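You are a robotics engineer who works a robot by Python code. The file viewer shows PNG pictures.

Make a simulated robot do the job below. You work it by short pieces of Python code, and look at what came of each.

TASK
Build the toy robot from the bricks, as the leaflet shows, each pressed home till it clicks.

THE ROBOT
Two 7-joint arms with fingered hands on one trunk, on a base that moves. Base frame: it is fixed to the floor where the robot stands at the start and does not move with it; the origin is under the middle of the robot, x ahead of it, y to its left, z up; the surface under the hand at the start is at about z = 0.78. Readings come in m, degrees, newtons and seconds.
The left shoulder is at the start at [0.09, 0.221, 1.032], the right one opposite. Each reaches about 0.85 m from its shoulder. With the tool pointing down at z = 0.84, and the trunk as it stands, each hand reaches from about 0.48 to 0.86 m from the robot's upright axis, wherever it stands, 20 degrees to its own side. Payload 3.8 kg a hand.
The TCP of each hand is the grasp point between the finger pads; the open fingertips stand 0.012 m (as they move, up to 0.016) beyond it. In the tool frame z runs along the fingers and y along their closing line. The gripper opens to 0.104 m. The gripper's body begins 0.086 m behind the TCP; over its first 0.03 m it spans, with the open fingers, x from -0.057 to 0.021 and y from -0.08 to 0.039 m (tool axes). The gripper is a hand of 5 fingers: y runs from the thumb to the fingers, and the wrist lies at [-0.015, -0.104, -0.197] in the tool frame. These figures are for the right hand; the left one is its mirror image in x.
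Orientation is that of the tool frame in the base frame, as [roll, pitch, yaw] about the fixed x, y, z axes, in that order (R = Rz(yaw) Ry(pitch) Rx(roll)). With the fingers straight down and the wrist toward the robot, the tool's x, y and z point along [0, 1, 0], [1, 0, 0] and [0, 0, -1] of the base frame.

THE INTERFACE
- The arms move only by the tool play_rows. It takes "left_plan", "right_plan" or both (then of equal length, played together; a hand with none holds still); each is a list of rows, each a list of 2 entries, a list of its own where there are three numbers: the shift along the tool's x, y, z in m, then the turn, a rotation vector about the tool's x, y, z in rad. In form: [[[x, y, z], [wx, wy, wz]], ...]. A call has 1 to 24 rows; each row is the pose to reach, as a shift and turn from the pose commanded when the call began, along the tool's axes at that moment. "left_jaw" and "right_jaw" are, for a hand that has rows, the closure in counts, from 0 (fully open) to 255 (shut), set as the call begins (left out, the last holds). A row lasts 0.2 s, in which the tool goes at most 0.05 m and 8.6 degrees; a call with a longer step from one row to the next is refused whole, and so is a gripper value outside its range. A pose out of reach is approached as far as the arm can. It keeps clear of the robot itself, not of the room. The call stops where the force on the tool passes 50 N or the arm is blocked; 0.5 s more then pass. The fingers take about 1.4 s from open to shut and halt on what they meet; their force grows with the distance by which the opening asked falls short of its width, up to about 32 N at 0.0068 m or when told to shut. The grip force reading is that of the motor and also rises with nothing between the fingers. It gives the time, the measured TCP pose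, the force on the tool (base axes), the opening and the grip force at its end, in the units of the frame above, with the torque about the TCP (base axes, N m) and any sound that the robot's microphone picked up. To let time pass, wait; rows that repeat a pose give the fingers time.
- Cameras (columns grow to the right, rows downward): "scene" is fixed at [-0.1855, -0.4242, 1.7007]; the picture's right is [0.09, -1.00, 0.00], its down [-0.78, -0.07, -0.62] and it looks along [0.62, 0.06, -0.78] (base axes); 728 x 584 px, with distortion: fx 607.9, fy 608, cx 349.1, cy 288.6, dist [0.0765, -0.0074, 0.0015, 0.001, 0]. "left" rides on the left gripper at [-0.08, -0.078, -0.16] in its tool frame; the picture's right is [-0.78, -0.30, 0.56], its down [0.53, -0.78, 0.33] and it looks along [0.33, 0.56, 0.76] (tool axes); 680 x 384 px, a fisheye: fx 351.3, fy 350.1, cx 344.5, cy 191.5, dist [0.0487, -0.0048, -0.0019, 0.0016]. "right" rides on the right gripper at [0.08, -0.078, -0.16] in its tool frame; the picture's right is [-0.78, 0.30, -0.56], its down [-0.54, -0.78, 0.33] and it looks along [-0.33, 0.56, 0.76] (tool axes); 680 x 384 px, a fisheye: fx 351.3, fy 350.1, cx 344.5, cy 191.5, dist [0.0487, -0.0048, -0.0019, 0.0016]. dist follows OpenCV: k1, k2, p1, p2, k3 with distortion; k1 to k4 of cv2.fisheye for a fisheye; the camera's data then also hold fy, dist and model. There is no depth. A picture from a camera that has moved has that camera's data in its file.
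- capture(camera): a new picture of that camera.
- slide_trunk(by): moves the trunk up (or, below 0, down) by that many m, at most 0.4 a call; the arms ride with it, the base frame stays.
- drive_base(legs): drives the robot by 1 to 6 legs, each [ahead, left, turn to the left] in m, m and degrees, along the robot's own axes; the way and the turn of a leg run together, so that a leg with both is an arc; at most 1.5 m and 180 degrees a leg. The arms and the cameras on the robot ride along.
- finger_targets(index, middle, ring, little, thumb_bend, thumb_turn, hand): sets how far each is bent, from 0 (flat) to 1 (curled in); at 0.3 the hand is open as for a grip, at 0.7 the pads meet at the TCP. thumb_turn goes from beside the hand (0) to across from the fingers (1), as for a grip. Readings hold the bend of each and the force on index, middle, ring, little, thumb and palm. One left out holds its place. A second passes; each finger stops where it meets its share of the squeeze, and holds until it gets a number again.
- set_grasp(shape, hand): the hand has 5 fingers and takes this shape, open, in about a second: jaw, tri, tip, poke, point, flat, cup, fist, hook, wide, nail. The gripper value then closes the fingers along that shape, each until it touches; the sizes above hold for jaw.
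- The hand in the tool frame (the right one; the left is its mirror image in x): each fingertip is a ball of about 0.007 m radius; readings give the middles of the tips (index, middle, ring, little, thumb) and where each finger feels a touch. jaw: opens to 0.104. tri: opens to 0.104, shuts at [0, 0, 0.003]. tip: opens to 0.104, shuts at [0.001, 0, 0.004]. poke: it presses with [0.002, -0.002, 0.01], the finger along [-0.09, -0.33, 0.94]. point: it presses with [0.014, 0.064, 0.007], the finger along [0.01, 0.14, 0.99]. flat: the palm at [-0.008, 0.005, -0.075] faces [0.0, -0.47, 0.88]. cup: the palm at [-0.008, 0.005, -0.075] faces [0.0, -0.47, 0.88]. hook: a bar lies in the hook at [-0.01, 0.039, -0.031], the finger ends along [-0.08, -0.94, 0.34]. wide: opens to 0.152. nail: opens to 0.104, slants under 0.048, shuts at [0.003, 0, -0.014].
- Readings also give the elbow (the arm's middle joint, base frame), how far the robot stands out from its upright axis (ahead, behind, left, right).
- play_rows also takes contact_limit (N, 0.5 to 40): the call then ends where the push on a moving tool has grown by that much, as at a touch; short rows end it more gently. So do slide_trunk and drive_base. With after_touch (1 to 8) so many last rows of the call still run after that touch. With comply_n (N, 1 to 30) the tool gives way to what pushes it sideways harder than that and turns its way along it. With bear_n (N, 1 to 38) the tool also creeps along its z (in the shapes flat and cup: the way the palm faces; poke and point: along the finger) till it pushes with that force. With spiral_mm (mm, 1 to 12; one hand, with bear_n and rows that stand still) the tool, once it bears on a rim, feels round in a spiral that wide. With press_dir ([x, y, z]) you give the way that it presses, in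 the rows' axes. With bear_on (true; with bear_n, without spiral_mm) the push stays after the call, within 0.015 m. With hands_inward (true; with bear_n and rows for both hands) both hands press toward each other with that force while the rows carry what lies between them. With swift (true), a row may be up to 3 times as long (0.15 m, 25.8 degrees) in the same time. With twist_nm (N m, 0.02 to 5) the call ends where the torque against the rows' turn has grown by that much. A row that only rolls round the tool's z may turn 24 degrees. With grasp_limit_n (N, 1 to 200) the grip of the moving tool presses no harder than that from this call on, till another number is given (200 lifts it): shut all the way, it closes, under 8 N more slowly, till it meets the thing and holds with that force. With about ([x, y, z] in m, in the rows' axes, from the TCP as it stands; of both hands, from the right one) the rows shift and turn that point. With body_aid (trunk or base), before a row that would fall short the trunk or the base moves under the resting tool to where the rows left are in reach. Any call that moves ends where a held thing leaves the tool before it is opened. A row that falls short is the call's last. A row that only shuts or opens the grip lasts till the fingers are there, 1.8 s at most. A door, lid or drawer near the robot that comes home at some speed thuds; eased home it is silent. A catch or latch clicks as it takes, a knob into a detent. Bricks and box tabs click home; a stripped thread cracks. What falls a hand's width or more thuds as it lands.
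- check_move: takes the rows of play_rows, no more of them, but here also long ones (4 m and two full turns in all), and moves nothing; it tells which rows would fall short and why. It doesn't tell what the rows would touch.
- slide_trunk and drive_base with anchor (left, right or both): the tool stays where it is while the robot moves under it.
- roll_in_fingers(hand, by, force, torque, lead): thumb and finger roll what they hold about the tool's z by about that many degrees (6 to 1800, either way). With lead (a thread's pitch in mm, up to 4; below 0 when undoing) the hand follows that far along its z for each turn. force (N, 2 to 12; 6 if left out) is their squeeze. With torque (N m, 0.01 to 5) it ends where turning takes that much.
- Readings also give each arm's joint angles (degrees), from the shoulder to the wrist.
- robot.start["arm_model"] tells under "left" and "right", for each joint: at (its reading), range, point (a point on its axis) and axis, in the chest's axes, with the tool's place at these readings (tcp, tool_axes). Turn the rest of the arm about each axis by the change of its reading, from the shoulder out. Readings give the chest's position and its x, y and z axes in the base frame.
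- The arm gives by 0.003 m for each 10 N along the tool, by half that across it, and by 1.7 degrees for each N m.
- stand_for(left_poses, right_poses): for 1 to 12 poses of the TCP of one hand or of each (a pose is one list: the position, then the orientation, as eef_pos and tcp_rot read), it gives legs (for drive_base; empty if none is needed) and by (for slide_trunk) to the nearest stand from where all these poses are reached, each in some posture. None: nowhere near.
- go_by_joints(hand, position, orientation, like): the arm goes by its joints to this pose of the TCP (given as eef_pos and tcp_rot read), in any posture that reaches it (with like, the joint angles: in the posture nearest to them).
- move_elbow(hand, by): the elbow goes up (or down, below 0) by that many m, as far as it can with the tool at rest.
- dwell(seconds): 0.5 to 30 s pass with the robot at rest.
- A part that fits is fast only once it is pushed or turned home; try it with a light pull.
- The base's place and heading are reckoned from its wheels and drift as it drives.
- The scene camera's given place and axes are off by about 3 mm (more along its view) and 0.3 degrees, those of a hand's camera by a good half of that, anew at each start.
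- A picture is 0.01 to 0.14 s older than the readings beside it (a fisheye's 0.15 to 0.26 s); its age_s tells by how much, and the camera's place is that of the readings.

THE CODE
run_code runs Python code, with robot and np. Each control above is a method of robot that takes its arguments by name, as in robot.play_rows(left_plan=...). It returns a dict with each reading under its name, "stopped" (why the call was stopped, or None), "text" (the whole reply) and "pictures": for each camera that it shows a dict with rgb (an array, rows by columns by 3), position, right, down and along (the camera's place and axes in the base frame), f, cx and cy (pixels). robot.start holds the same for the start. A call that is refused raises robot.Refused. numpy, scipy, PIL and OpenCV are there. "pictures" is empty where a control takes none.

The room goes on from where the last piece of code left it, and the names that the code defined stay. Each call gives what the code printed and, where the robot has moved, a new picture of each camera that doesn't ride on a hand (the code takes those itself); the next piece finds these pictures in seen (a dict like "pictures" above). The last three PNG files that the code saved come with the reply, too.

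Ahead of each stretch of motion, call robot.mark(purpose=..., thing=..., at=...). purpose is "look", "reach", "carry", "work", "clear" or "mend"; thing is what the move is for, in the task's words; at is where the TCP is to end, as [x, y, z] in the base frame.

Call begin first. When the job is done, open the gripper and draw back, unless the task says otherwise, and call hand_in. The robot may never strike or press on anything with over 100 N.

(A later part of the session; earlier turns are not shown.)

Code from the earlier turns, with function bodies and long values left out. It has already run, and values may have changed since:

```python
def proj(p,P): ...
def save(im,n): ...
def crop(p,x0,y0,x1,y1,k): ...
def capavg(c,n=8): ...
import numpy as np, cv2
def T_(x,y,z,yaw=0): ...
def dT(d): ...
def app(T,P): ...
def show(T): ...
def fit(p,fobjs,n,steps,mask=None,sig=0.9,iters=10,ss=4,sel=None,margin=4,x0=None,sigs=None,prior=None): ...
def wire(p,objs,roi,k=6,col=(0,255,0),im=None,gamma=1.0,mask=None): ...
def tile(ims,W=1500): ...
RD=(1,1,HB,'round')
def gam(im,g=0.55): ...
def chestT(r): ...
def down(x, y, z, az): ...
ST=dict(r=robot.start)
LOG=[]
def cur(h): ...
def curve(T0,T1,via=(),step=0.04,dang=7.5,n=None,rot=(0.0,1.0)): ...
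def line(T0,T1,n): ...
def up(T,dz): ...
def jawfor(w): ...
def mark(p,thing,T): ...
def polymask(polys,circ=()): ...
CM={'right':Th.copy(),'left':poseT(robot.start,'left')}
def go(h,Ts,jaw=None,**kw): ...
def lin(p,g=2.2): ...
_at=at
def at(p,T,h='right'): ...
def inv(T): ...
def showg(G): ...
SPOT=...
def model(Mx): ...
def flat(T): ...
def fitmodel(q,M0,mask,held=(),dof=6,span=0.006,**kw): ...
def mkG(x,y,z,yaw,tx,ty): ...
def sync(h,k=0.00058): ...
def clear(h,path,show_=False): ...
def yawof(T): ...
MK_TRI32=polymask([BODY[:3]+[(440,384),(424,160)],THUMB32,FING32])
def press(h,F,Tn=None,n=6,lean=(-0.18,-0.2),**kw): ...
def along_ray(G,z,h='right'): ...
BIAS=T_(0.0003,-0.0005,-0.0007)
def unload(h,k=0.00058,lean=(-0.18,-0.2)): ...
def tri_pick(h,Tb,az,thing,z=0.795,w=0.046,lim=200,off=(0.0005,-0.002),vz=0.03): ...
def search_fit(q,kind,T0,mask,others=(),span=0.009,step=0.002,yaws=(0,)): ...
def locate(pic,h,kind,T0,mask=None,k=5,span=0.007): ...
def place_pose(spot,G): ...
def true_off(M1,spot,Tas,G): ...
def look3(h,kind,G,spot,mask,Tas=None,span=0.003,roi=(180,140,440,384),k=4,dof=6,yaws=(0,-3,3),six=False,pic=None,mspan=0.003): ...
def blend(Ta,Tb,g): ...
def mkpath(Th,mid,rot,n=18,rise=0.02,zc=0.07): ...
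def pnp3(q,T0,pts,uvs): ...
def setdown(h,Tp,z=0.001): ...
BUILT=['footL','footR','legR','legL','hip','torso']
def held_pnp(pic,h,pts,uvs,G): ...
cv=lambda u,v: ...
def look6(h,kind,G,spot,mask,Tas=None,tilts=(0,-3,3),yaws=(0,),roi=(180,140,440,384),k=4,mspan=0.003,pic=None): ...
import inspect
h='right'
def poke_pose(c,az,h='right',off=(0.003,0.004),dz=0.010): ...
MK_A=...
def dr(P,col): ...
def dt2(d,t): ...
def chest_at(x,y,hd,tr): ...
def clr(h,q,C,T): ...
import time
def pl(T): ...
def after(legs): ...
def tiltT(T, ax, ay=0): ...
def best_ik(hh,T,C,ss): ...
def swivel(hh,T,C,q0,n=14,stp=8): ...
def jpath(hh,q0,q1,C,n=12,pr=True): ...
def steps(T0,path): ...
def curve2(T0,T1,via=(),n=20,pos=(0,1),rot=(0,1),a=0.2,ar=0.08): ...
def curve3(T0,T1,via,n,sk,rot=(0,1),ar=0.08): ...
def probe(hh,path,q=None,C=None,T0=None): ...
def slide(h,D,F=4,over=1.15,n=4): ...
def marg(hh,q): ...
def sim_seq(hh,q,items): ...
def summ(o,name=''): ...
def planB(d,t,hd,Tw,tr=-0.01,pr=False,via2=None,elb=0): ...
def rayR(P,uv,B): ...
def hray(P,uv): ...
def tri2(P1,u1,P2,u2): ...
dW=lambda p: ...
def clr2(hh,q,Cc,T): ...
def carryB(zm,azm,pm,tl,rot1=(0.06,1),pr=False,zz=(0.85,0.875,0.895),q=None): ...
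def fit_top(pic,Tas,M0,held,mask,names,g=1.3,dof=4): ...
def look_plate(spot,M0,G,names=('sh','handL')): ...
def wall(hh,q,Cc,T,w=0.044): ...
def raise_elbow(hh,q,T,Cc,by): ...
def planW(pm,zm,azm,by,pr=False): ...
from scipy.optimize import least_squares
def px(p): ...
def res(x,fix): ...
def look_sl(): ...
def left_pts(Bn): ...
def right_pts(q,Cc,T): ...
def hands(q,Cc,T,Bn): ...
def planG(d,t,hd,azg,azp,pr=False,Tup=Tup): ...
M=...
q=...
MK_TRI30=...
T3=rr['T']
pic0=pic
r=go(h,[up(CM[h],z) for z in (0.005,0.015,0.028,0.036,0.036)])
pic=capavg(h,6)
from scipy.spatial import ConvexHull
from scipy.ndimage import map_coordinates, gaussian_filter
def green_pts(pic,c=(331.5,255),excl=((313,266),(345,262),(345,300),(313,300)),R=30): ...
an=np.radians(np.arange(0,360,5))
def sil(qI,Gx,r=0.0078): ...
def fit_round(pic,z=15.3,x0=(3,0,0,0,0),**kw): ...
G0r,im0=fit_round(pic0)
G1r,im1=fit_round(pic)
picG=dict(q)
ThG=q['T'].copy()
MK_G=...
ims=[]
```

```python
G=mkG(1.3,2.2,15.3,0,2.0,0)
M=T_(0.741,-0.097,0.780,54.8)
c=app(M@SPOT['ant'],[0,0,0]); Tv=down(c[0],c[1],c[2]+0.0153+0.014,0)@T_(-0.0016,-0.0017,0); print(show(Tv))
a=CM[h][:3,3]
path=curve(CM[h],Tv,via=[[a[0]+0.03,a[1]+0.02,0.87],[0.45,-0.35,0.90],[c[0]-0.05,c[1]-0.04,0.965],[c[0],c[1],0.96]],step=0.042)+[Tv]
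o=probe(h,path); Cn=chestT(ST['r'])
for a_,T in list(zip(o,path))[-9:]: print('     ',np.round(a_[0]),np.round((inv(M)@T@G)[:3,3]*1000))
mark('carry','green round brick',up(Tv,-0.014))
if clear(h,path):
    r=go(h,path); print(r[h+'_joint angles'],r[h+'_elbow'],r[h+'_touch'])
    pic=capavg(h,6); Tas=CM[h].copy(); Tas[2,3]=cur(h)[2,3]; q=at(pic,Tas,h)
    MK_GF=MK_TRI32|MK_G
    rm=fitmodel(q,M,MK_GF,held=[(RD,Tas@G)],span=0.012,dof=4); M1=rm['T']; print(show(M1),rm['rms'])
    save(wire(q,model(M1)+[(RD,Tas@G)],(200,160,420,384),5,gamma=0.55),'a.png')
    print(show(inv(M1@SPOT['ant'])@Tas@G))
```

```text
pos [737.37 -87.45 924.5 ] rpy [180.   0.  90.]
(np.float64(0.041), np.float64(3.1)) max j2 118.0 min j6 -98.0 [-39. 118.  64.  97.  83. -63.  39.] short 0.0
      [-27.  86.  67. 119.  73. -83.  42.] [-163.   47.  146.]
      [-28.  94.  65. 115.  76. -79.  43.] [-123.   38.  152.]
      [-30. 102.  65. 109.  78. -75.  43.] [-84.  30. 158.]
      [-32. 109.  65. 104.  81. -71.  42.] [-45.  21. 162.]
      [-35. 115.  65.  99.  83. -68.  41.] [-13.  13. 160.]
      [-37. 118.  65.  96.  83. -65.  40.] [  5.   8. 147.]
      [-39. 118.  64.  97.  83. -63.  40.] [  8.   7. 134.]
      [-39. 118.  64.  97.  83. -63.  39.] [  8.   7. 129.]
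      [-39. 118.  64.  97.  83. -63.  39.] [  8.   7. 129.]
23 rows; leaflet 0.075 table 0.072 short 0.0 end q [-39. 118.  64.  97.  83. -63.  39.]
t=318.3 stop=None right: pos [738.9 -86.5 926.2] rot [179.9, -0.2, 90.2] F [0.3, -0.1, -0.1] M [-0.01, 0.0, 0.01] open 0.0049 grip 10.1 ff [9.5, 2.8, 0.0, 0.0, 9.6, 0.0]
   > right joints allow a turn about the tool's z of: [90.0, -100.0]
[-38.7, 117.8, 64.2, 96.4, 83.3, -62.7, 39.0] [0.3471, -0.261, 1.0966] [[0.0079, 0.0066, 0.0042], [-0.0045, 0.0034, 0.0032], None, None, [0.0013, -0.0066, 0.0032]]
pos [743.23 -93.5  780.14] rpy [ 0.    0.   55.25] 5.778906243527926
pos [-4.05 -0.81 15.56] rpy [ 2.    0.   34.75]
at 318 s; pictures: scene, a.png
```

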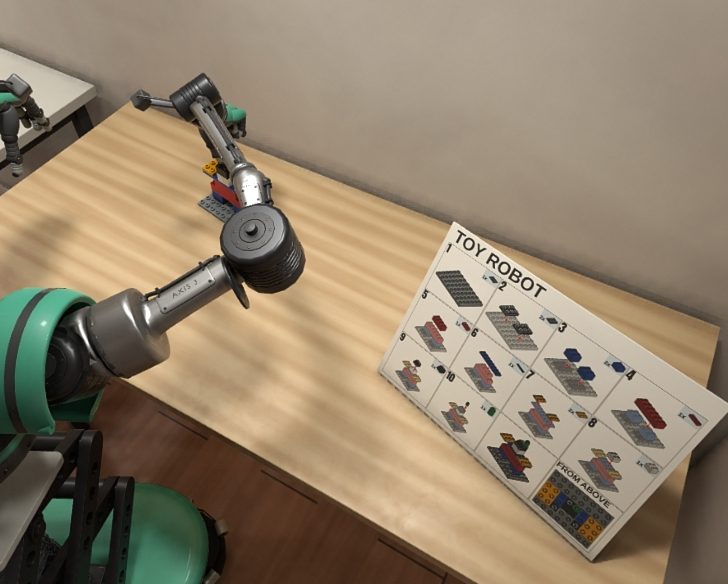

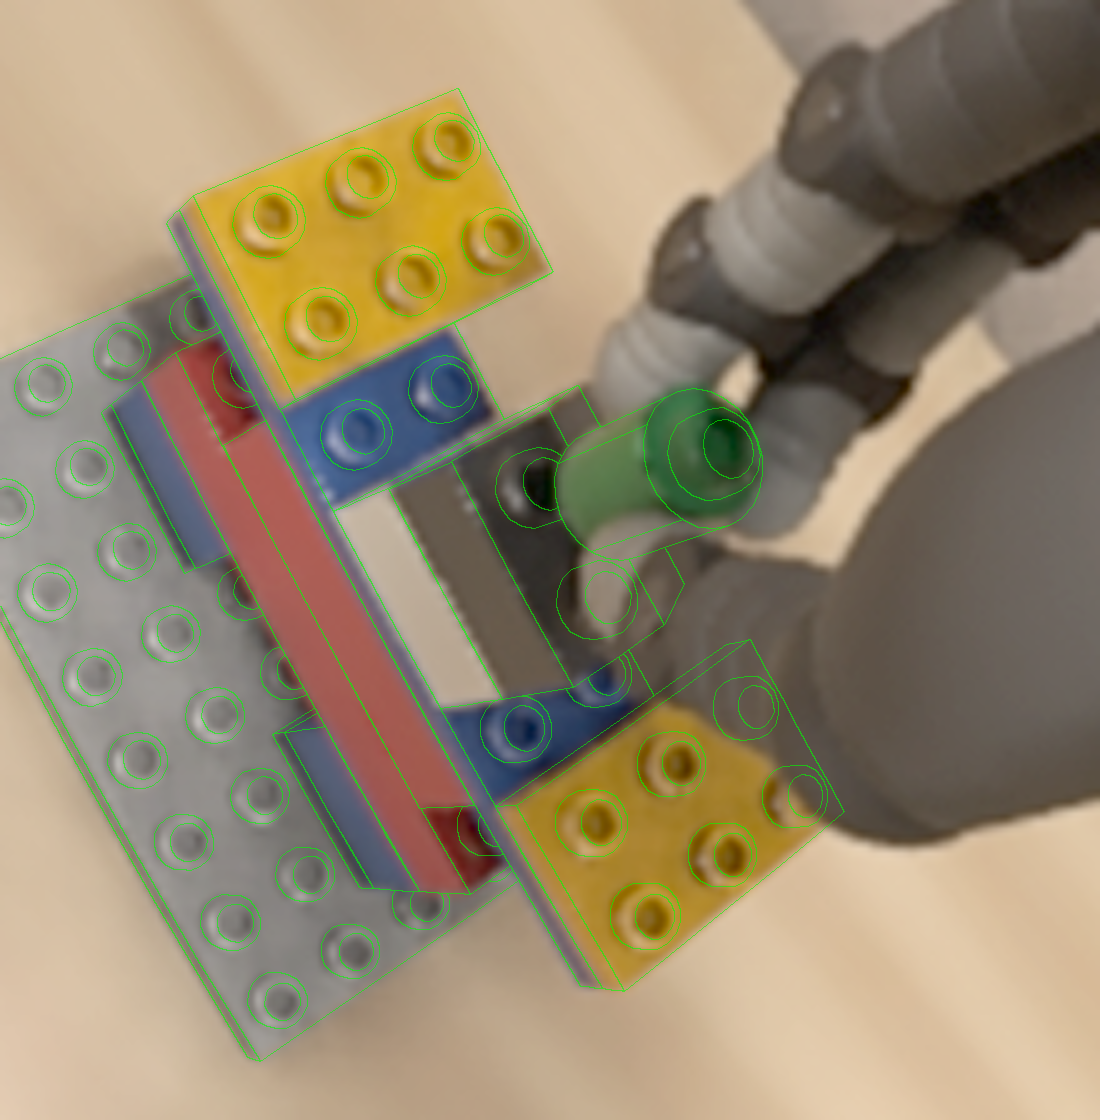

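```python
def fit_green(pic,Tas,G,M1,gs=(1.0,1.6),tilt=True):
    out=[]
    for g in gs:
        qq=lin(_at(pic,Tas,h),g)
        f=lambda x:[(RD,Tas@T_(x[0],x[1],0)@G@T_(0,0,0.01)@dT([0,0,0,x[2] if tilt else 0,x[3] if tilt else 0,0])@T_(0,0,-0.01))]+model(M1)
        n=4 if tilt else 2
        r4=fit(qq,f,n,[2e-4,2e-4,0.01,0.01][:n],mask=MK_GF,sel=[0],sigs=[1.2,1.2,.8],smin=10,margin=3); Gt=inv(Tas)@r4['objs'][0][1]; print(g,showg(Gt),round(r4['cost'],3)); out.append(Gt)
    return out
MK_GF=MK_G|polymask([[(335,205),(352,170),(420,130),(680,130),(680,384),(500,384),(480,350),(375,332),(330,296),(400,250)]])
o4=fit_green(pic,Tas,G,M1); o2=fit_green(pic,Tas,G,M1,tilt=False)
save(tile([wire(q,model(M1)+[(RD,Tas@Gx)],(290,220,370,300),9,gamma=0.55) for Gx in (o4[0],o2[0])],1500),'a.png')
```

```text
1.0 in tool [ 0.89  2.47 15.29] yaw 0.10 tilt about tool x 2.64, about tool y -2.44 0.696
1.6 in tool [ 0.71  2.61 15.28] yaw 0.13 tilt about tool x 2.88, about tool y -3.11 0.294
1.0 in tool [ 1.3  2.7 15.3] yaw -0.00 tilt about tool x 2.00, about tool y 0.00 0.768
1.6 in tool [ 1.17  2.76 15.3 ] yaw -0.00 tilt about tool x 2.00, about tool y 0.00 0.348
at 318 s; pictures: a.png
```

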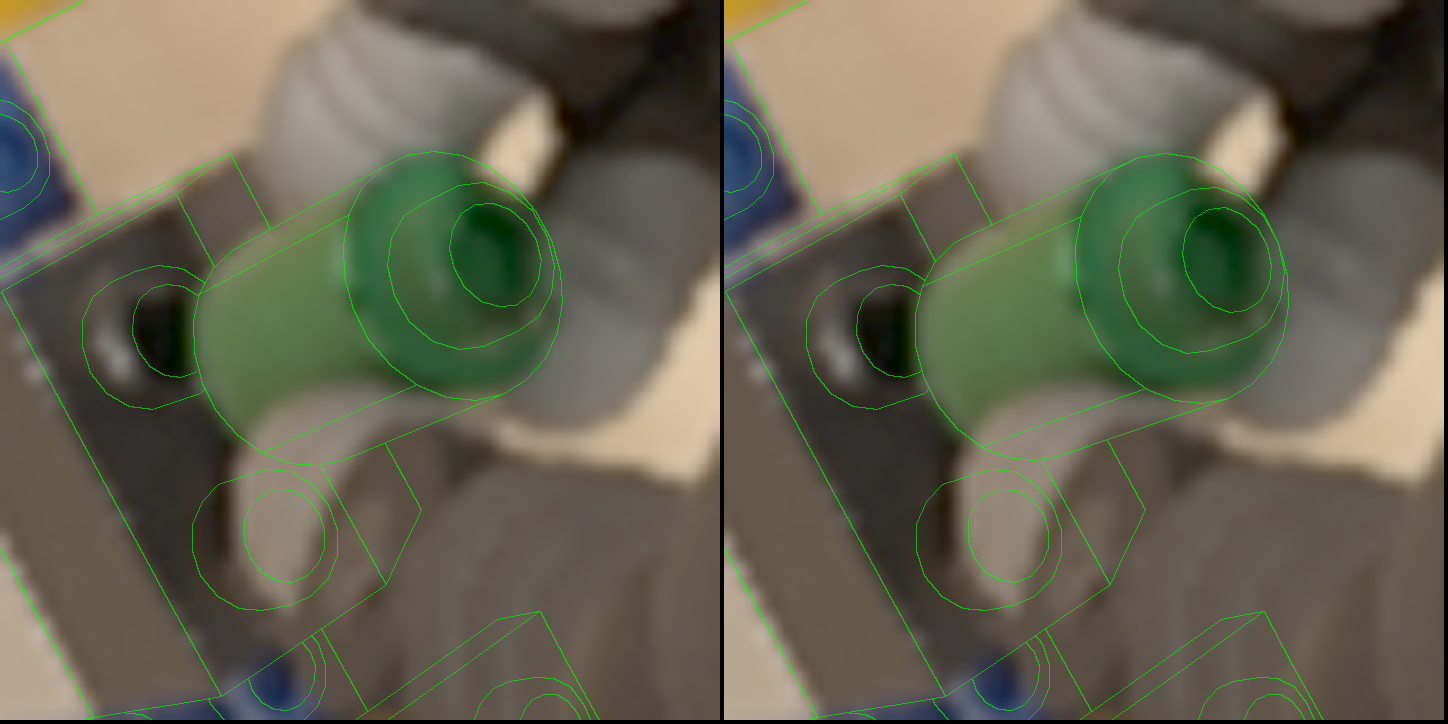

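```python
M=flat(M1); G=mkG(1.15,2.6,15.3,0,2.6,0)
CM[h][2,3]=cur(h)[2,3]-0.0005
Tp=M@SPOT['ant']@T_(0,0,0,90-yawof(M))@inv(BIAS@G); print(show(Tp))
path=line(CM[h],up(Tp,0.008),3)+[up(Tp,0.0065),up(Tp,0.0045),up(Tp,0.0015),up(Tp,0.0015),up(Tp,0.0015)]
r=go(h,path,contact_limit=6)
if r['stopped']: CM[h]=Tp.copy(); sync(h)
print('above home by',round((r[h+'_eef_pos'][2]-Tp[2,3])*1000,1),r[h+'_touch'])
def look_g():
    time.sleep(0.3); pic=capavg(h,6); Tas=CM[h].copy(); Tas[2,3]=cur(h)[2,3]; q=at(pic,Tas,h)
    rm=fitmodel(q,M,MK_GF,held=[(RD,Tas@G)],span=0.003,dof=4); M1=rm['T']; print(show(M1),rm['rms'])
    o4=fit_green(pic,Tas,G,M1); G2=o4[0]
    D=true_off(M1,'ant',Tas,T_(0.0003,0,0)@G2)
    save(tile([wire(q,model(M1)+[(RD,Tas@G2)],(290,220,370,300),9,gamma=0.55),wire(q,[(RD,M1@SPOT['ant'])],(290,220,370,300),9,gamma=0.55)],1500),'a.png'); return pic,M1,G2,D
pic,M1,G2,D=look_g()
```

```text
pos [738.46 -83.82 909.83] rpy [177.4   0.   90. ]
t=320.6 stop=None right: pos [738.6 -83.1 912.7] rot [177.3, -0.5, 90.2] F [0.4, -0.5, 2.6] M [0.0, -0.05, 0.02] open 0.0049 grip 9.7 ff [9.1, 3.5, 0.0, 0.1, 9.4, 0.0]
   > right joints allow a turn about the tool's z of: [100.0, -110.0]
above home by 2.9 [[0.0073, 0.0066, 0.0053], [-0.0042, 0.0037, 0.004], None, None, [0.0005, -0.0081, 0.003]]
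pos [743.31 -94.31 780.16] rpy [ 0.    0.   55.42] 5.723993252244538
1.0 in tool [ 0.7   2.36 15.28] yaw 0.12 tilt about tool x 4.13, about tool y -2.12 0.67
1.6 in tool [ 0.46  2.6  15.25] yaw 0.19 tilt about tool x 5.76, about tool y -2.57 0.301
true offset pos [0.39 0.62 2.86] rpy [ 1.54  2.11 34.61]
at 321 s; pictures: scene, a.png
```

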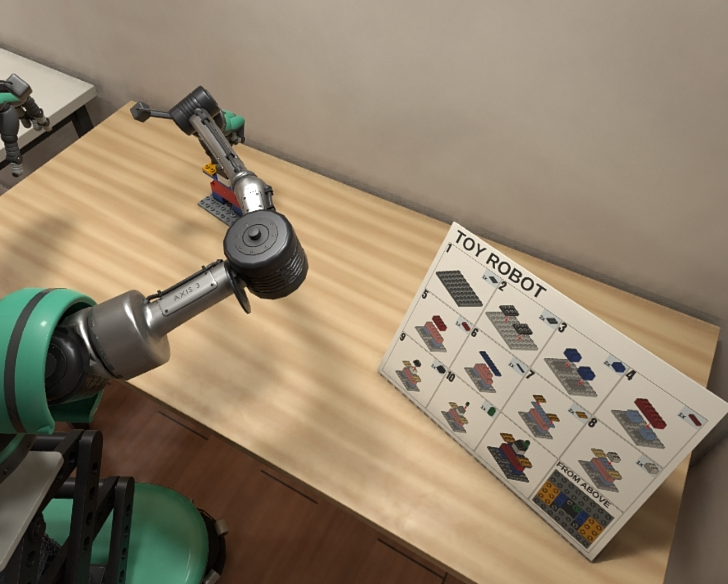

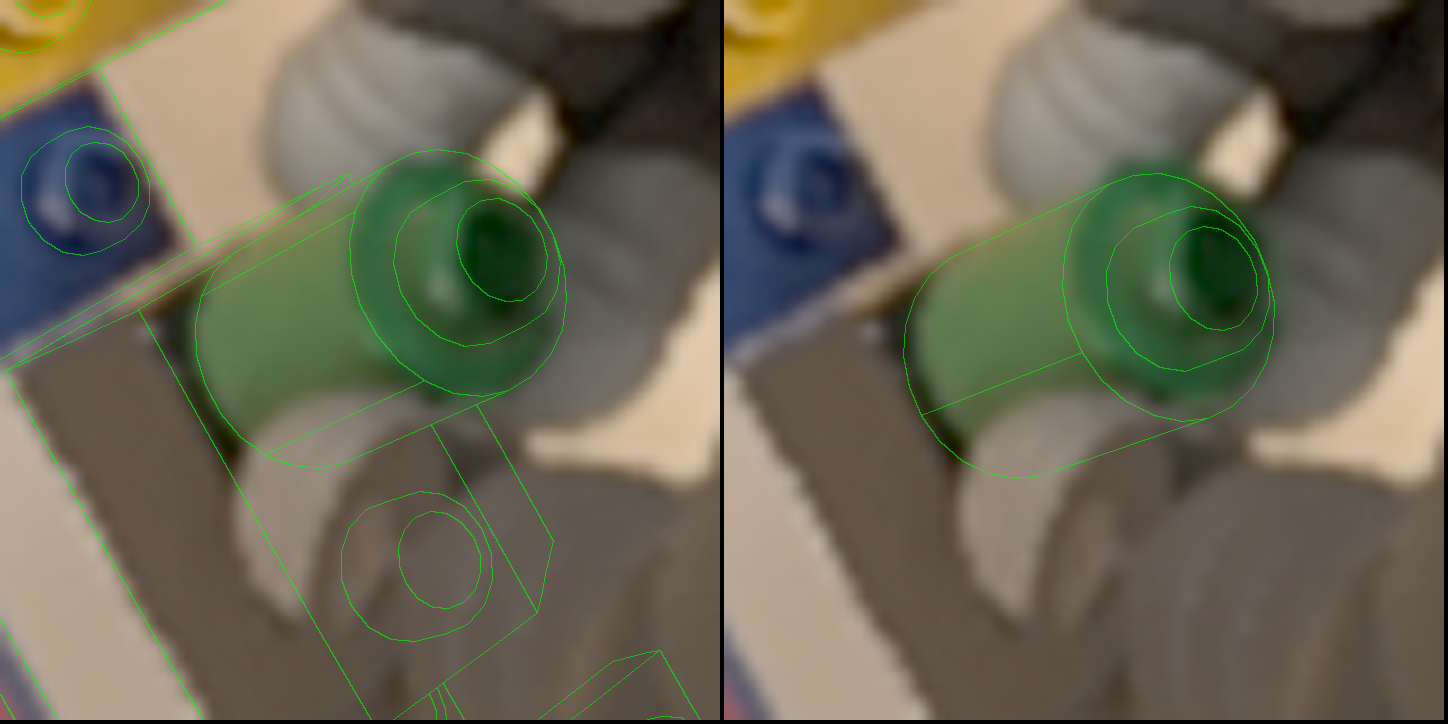

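```python
M=flat(M1); sync(h)
mark('work','press the green round brick home',Tp)
r=press(h,7,n=6,lean=(-0.05,-0.05))
print('above home by',round((r[h+'_eef_pos'][2]-Tp[2,3])*1000,1))
pic,M1,G2,D=look_g()
```

```text
t=322.2 stop=None right: pos [738.  -82.7 909. ] rot [177.2, -0.6, 90.2] F [-0.6, 0.3, 6.0] M [0.06, -0.01, 0.01] open 0.005 grip 9.9 ff [10.0, 3.4, 0.1, 0.0, 10.1, 0.0]
   > right joints allow a turn about the tool's z of: [100.0, -110.0]
   > heard: click
   !! commanded pose uncertain
[[0.0065, 0.0074, 0.0052], [-0.004, 0.0028, 0.0029], None, None, [0.0014, -0.008, 0.0033]]
above home by -0.8
pos [743.09 -94.64 780.01] rpy [ 0.    0.   55.57] 5.922944430090762
1.0 in tool [ 0.44  2.87 15.29] yaw 0.06 tilt about tool x 3.14, about tool y -1.18 0.622
1.6 in tool [ 0.7   3.02 15.28] yaw 0.03 tilt about tool x 4.34, about tool y -0.49 0.286
true offset pos [ 0.48  0.1  -0.68] rpy [ 0.54  1.18 34.44]
at 322 s; pictures: scene, a.png
```

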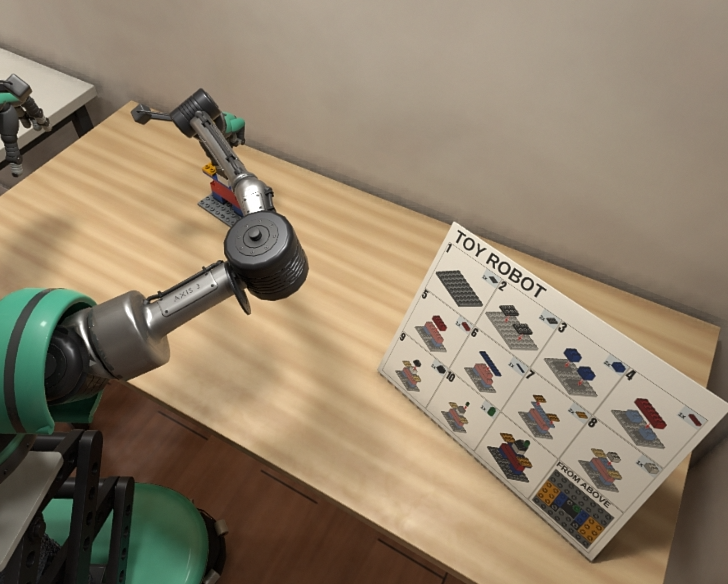

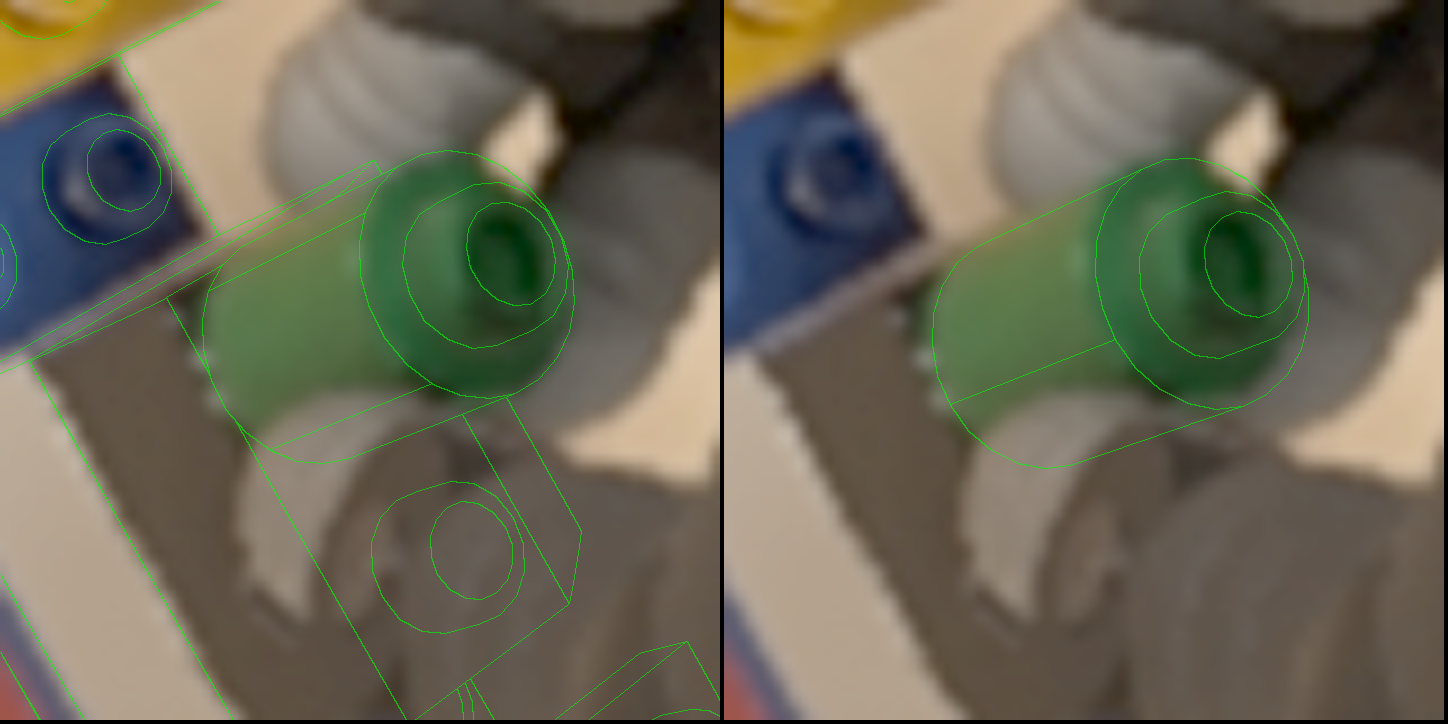

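```python
BUILT.append('ant'); M=flat(M1)
Tend=down(0.575,-0.20,0.955,-5)
mark('clear','toy robot',Tend)
unload(h,lean=(-0.05,-0.05))
r=go(h,[CM[h]],jaw=jawfor(0.03))
if max(r[h+'_finger forces'])<1:
    T0=CM[h].copy(); T1=up(T0,0.026)
    path=[up(T0,0.004),up(T0,0.014),T1]+curve(T1,Tend,via=[[T1[0,3]-0.003,T1[1,3]-0.002,0.97],[0.66,-0.14,0.968]],step=0.035)+[Tend]
    for T in path[:8]: print(np.round((inv(M)@T)[:3,3]*1000))
    if clear(h,path):
        r=go(h,path,jaw=0,grasp_limit_n=200); print(r[h+'_joint angles'],r[h+'_elbow'])
        time.sleep(0.3); pic=capavg(h,8); Tas=CM[h].copy(); Tas[2,3]=cur(h)[2,3]; q=at(pic,Tas,h)
        save(crop(pic,0,0,680,384,2),'b.png')
```

```text
t=322.6 stop=None right: pos [738.1 -82.7 909.4] rot [177.4, -0.4, 90.2] F [-1.0, -0.8, 2.2] M [0.03, -0.02, 0.02] open 0.0049 grip 9.9 ff [9.4, 3.6, 0.1, 0.0, 9.8, 0.0]
   > right joints allow a turn about the tool's z of: [100.0, -110.0]
t=324.3 stop=None right: pos [737.4 -84.5 908.5] rot [177.4, -0.4, 90.2] F [0.9, 0.7, 0.3] M [0.02, 0.03, -0.01] open 0.0313 grip 0.0 ff [0.1, 0.0, 0.1, 0.1, 0.0, 0.0]
   > right joints allow a turn about the tool's z of: [100.0, -110.0]
[  6.  10. 132.]
[  6.  10. 142.]
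[  6.  10. 154.]
[  3.  11. 164.]
[-21.  20. 178.]
[-52.  31. 183.]
[-83.  43. 184.]
[-114.   54.  182.]
12 rows; leaflet 0.195 table 0.146 short 0.0 end q [-24.  80.  70. 122.  79. -86.  29.]
t=327.1 stop=None right: pos [ 575.2 -198.1  952.2] rot [179.8, -0.4, 85.2] F [-0.3, -0.1, -0.9] M [0.03, 0.02, -0.02] open 0.0964 grip 0.1 ff [0.0, 0.0, 0.0, 0.0, 0.0, 0.0]
   > right joints allow a turn about the tool's z of: [160.0, -180.0]
[-23.5, 79.5, 68.8, 122.0, 79.0, -85.1, 29.1] [0.2014, -0.3159, 0.9972]
at 329 s; pictures: scene, b.png
```

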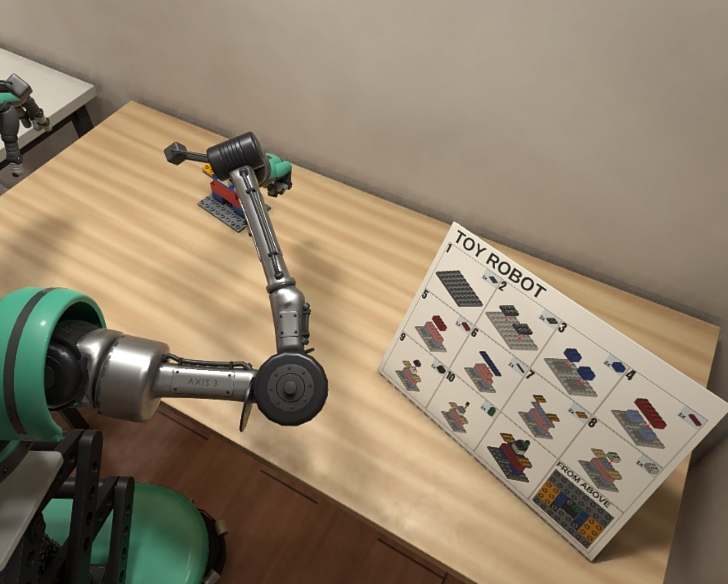

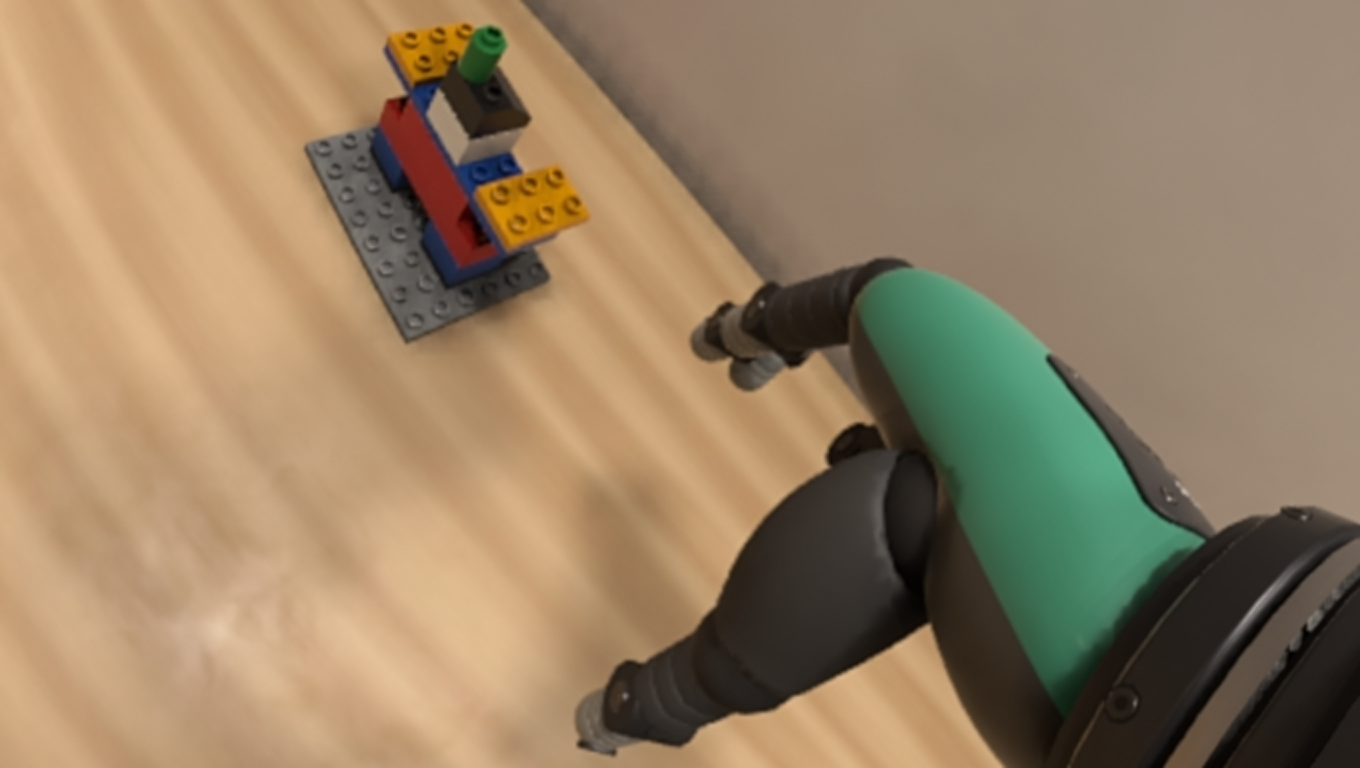

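```python
rm=fitmodel(q,M,MK_A,span=0.006,dof=6); Mf=rm['T']; print(show(Mf),rm['rms'])
qq=lin(_at(pic,Tas,h),1.3); objs=model(Mf)
for i,n in enumerate(BUILT):
    f=lambda x:[(k,T@T_(0,0,x[0])) if j==i+1 else (k,T) for j,(k,T) in enumerate(objs)]
    try:
        rr=fit(qq,f,1,[2e-4],mask=MK_A,sel=[i+1],sigs=[1.2,.8],smin=10,margin=3); print(n,'dz mm',np.round(rr['x'][0]*1000,2))
    except Exception as ex: print(n,'not seen',ex)
print([(l['t'],[s for s in l['text'].split('\n') if s.startswith('heard')]) for l in LOG if 'heard' in l.get('text','')])
raw=cv2.resize(gam(pic['rgb'],0.65)[0:180,140:310],None,fx=4.5,fy=4.5,interpolation=cv2.INTER_CUBIC)
save(tile([raw,wire(q,objs,(140,0,310,180),4,gamma=0.65)],1600),'a.png')
S=capavg('scene',4); S0=robot.start['pictures']['scene']
g1=cv2.cvtColor(S['rgb'],cv2.COLOR_RGB2GRAY).astype(np.float32); g0=cv2.cvtColor(S0['rgb'],cv2.COLOR_RGB2GRAY).astype(np.float32)
for roi in [(440,225,560,310),(530,460,640,560)]:
    a=g0[roi[1]:roi[3],roi[0]:roi[2]]; b=g1[roi[1]:roi[3],roi[0]:roi[2]]; print('leaflet shift px',cv2.phaseCorrelate(a,b))
L=capavg('left',3); save(crop(L,0,0,680,384,2),'b.png')
```

```text
pos [742.94 -94.04 779.15] rpy [-0.12  0.5  55.06] 7.277413036261709
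footL dz mm 0.52
footR not seen need at least one array to stack
legR dz mm 0.24
legL dz mm 0.53
hip dz mm -0.31
torso dz mm -0.68
sh dz mm -0.38
handL dz mm -0.14
handR dz mm -0.04
head dz mm -0.57
visor dz mm 0.46
ant dz mm -0.49
[(44.3, ['heard: click']), (68.4, ['heard: click']), (94.6, ['heard: click']), (111.2, ['heard: click']), (136.2, ['heard: click']), (156.5, ['heard: click']), (182.2, ['heard: click']), (222.9, ['heard: click']), (260.6, ['heard: click']), (282.5, ['heard: click']), (299.6, ['heard: click']), (322.2, ['heard: click'])]
leaflet shift px ((-0.014029380721069629, 0.0009058899350335992), 0.8711669717011629)
leaflet shift px ((0.008857097659110025, 0.03367002726871249), 0.9836748877763748)
at 332 s; pictures: a.png, b.png
```

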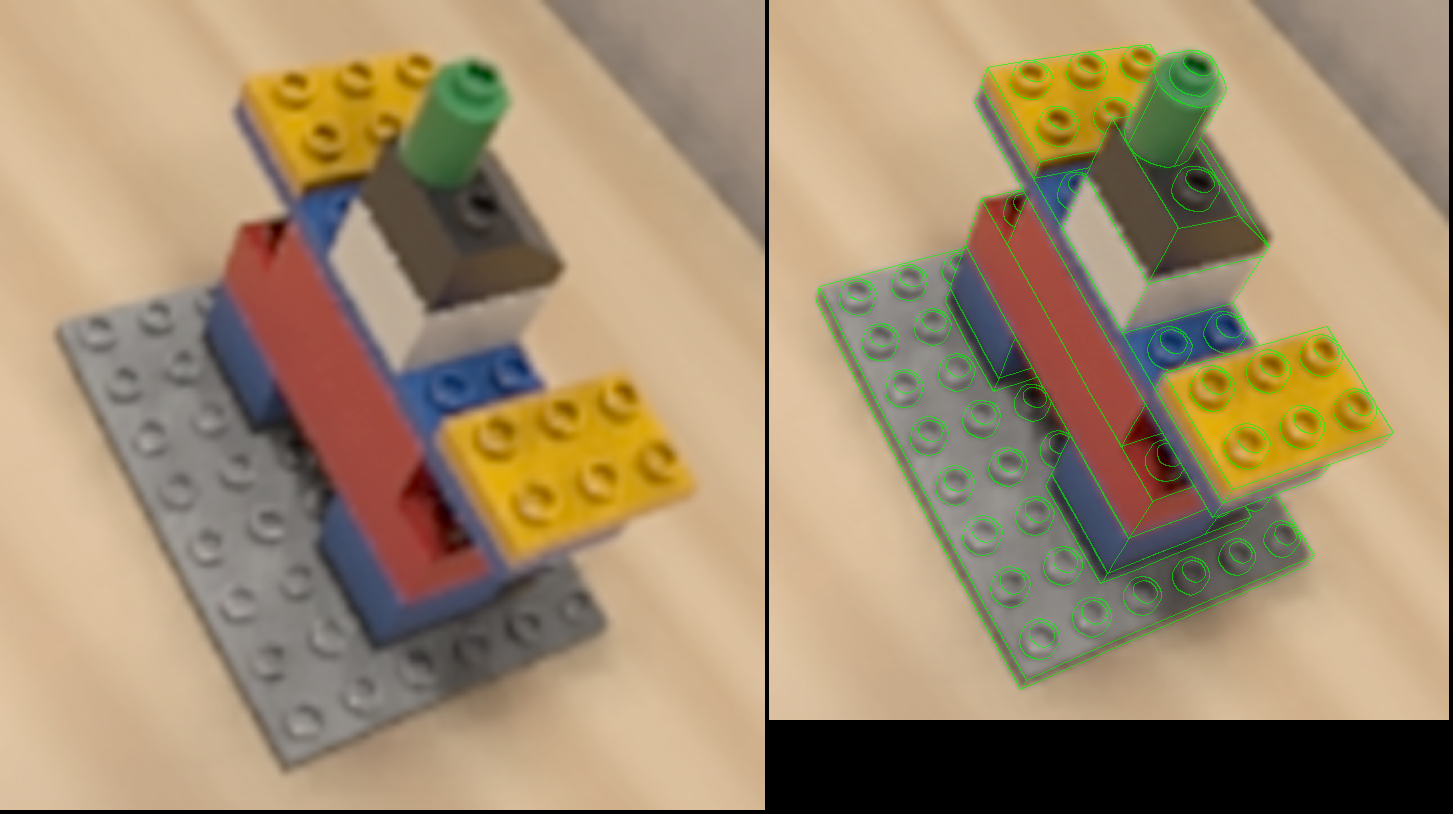

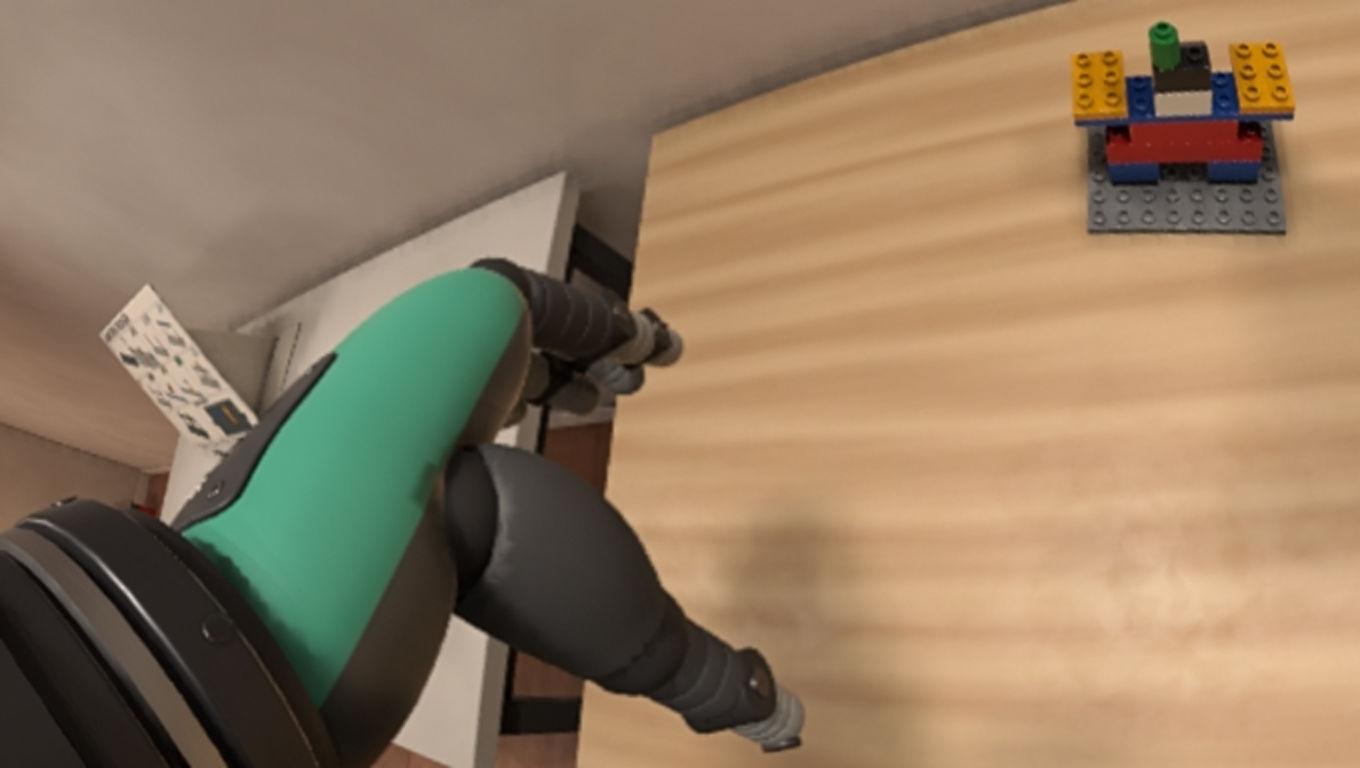

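Request:
hand_in()

```text
Handed in.
```

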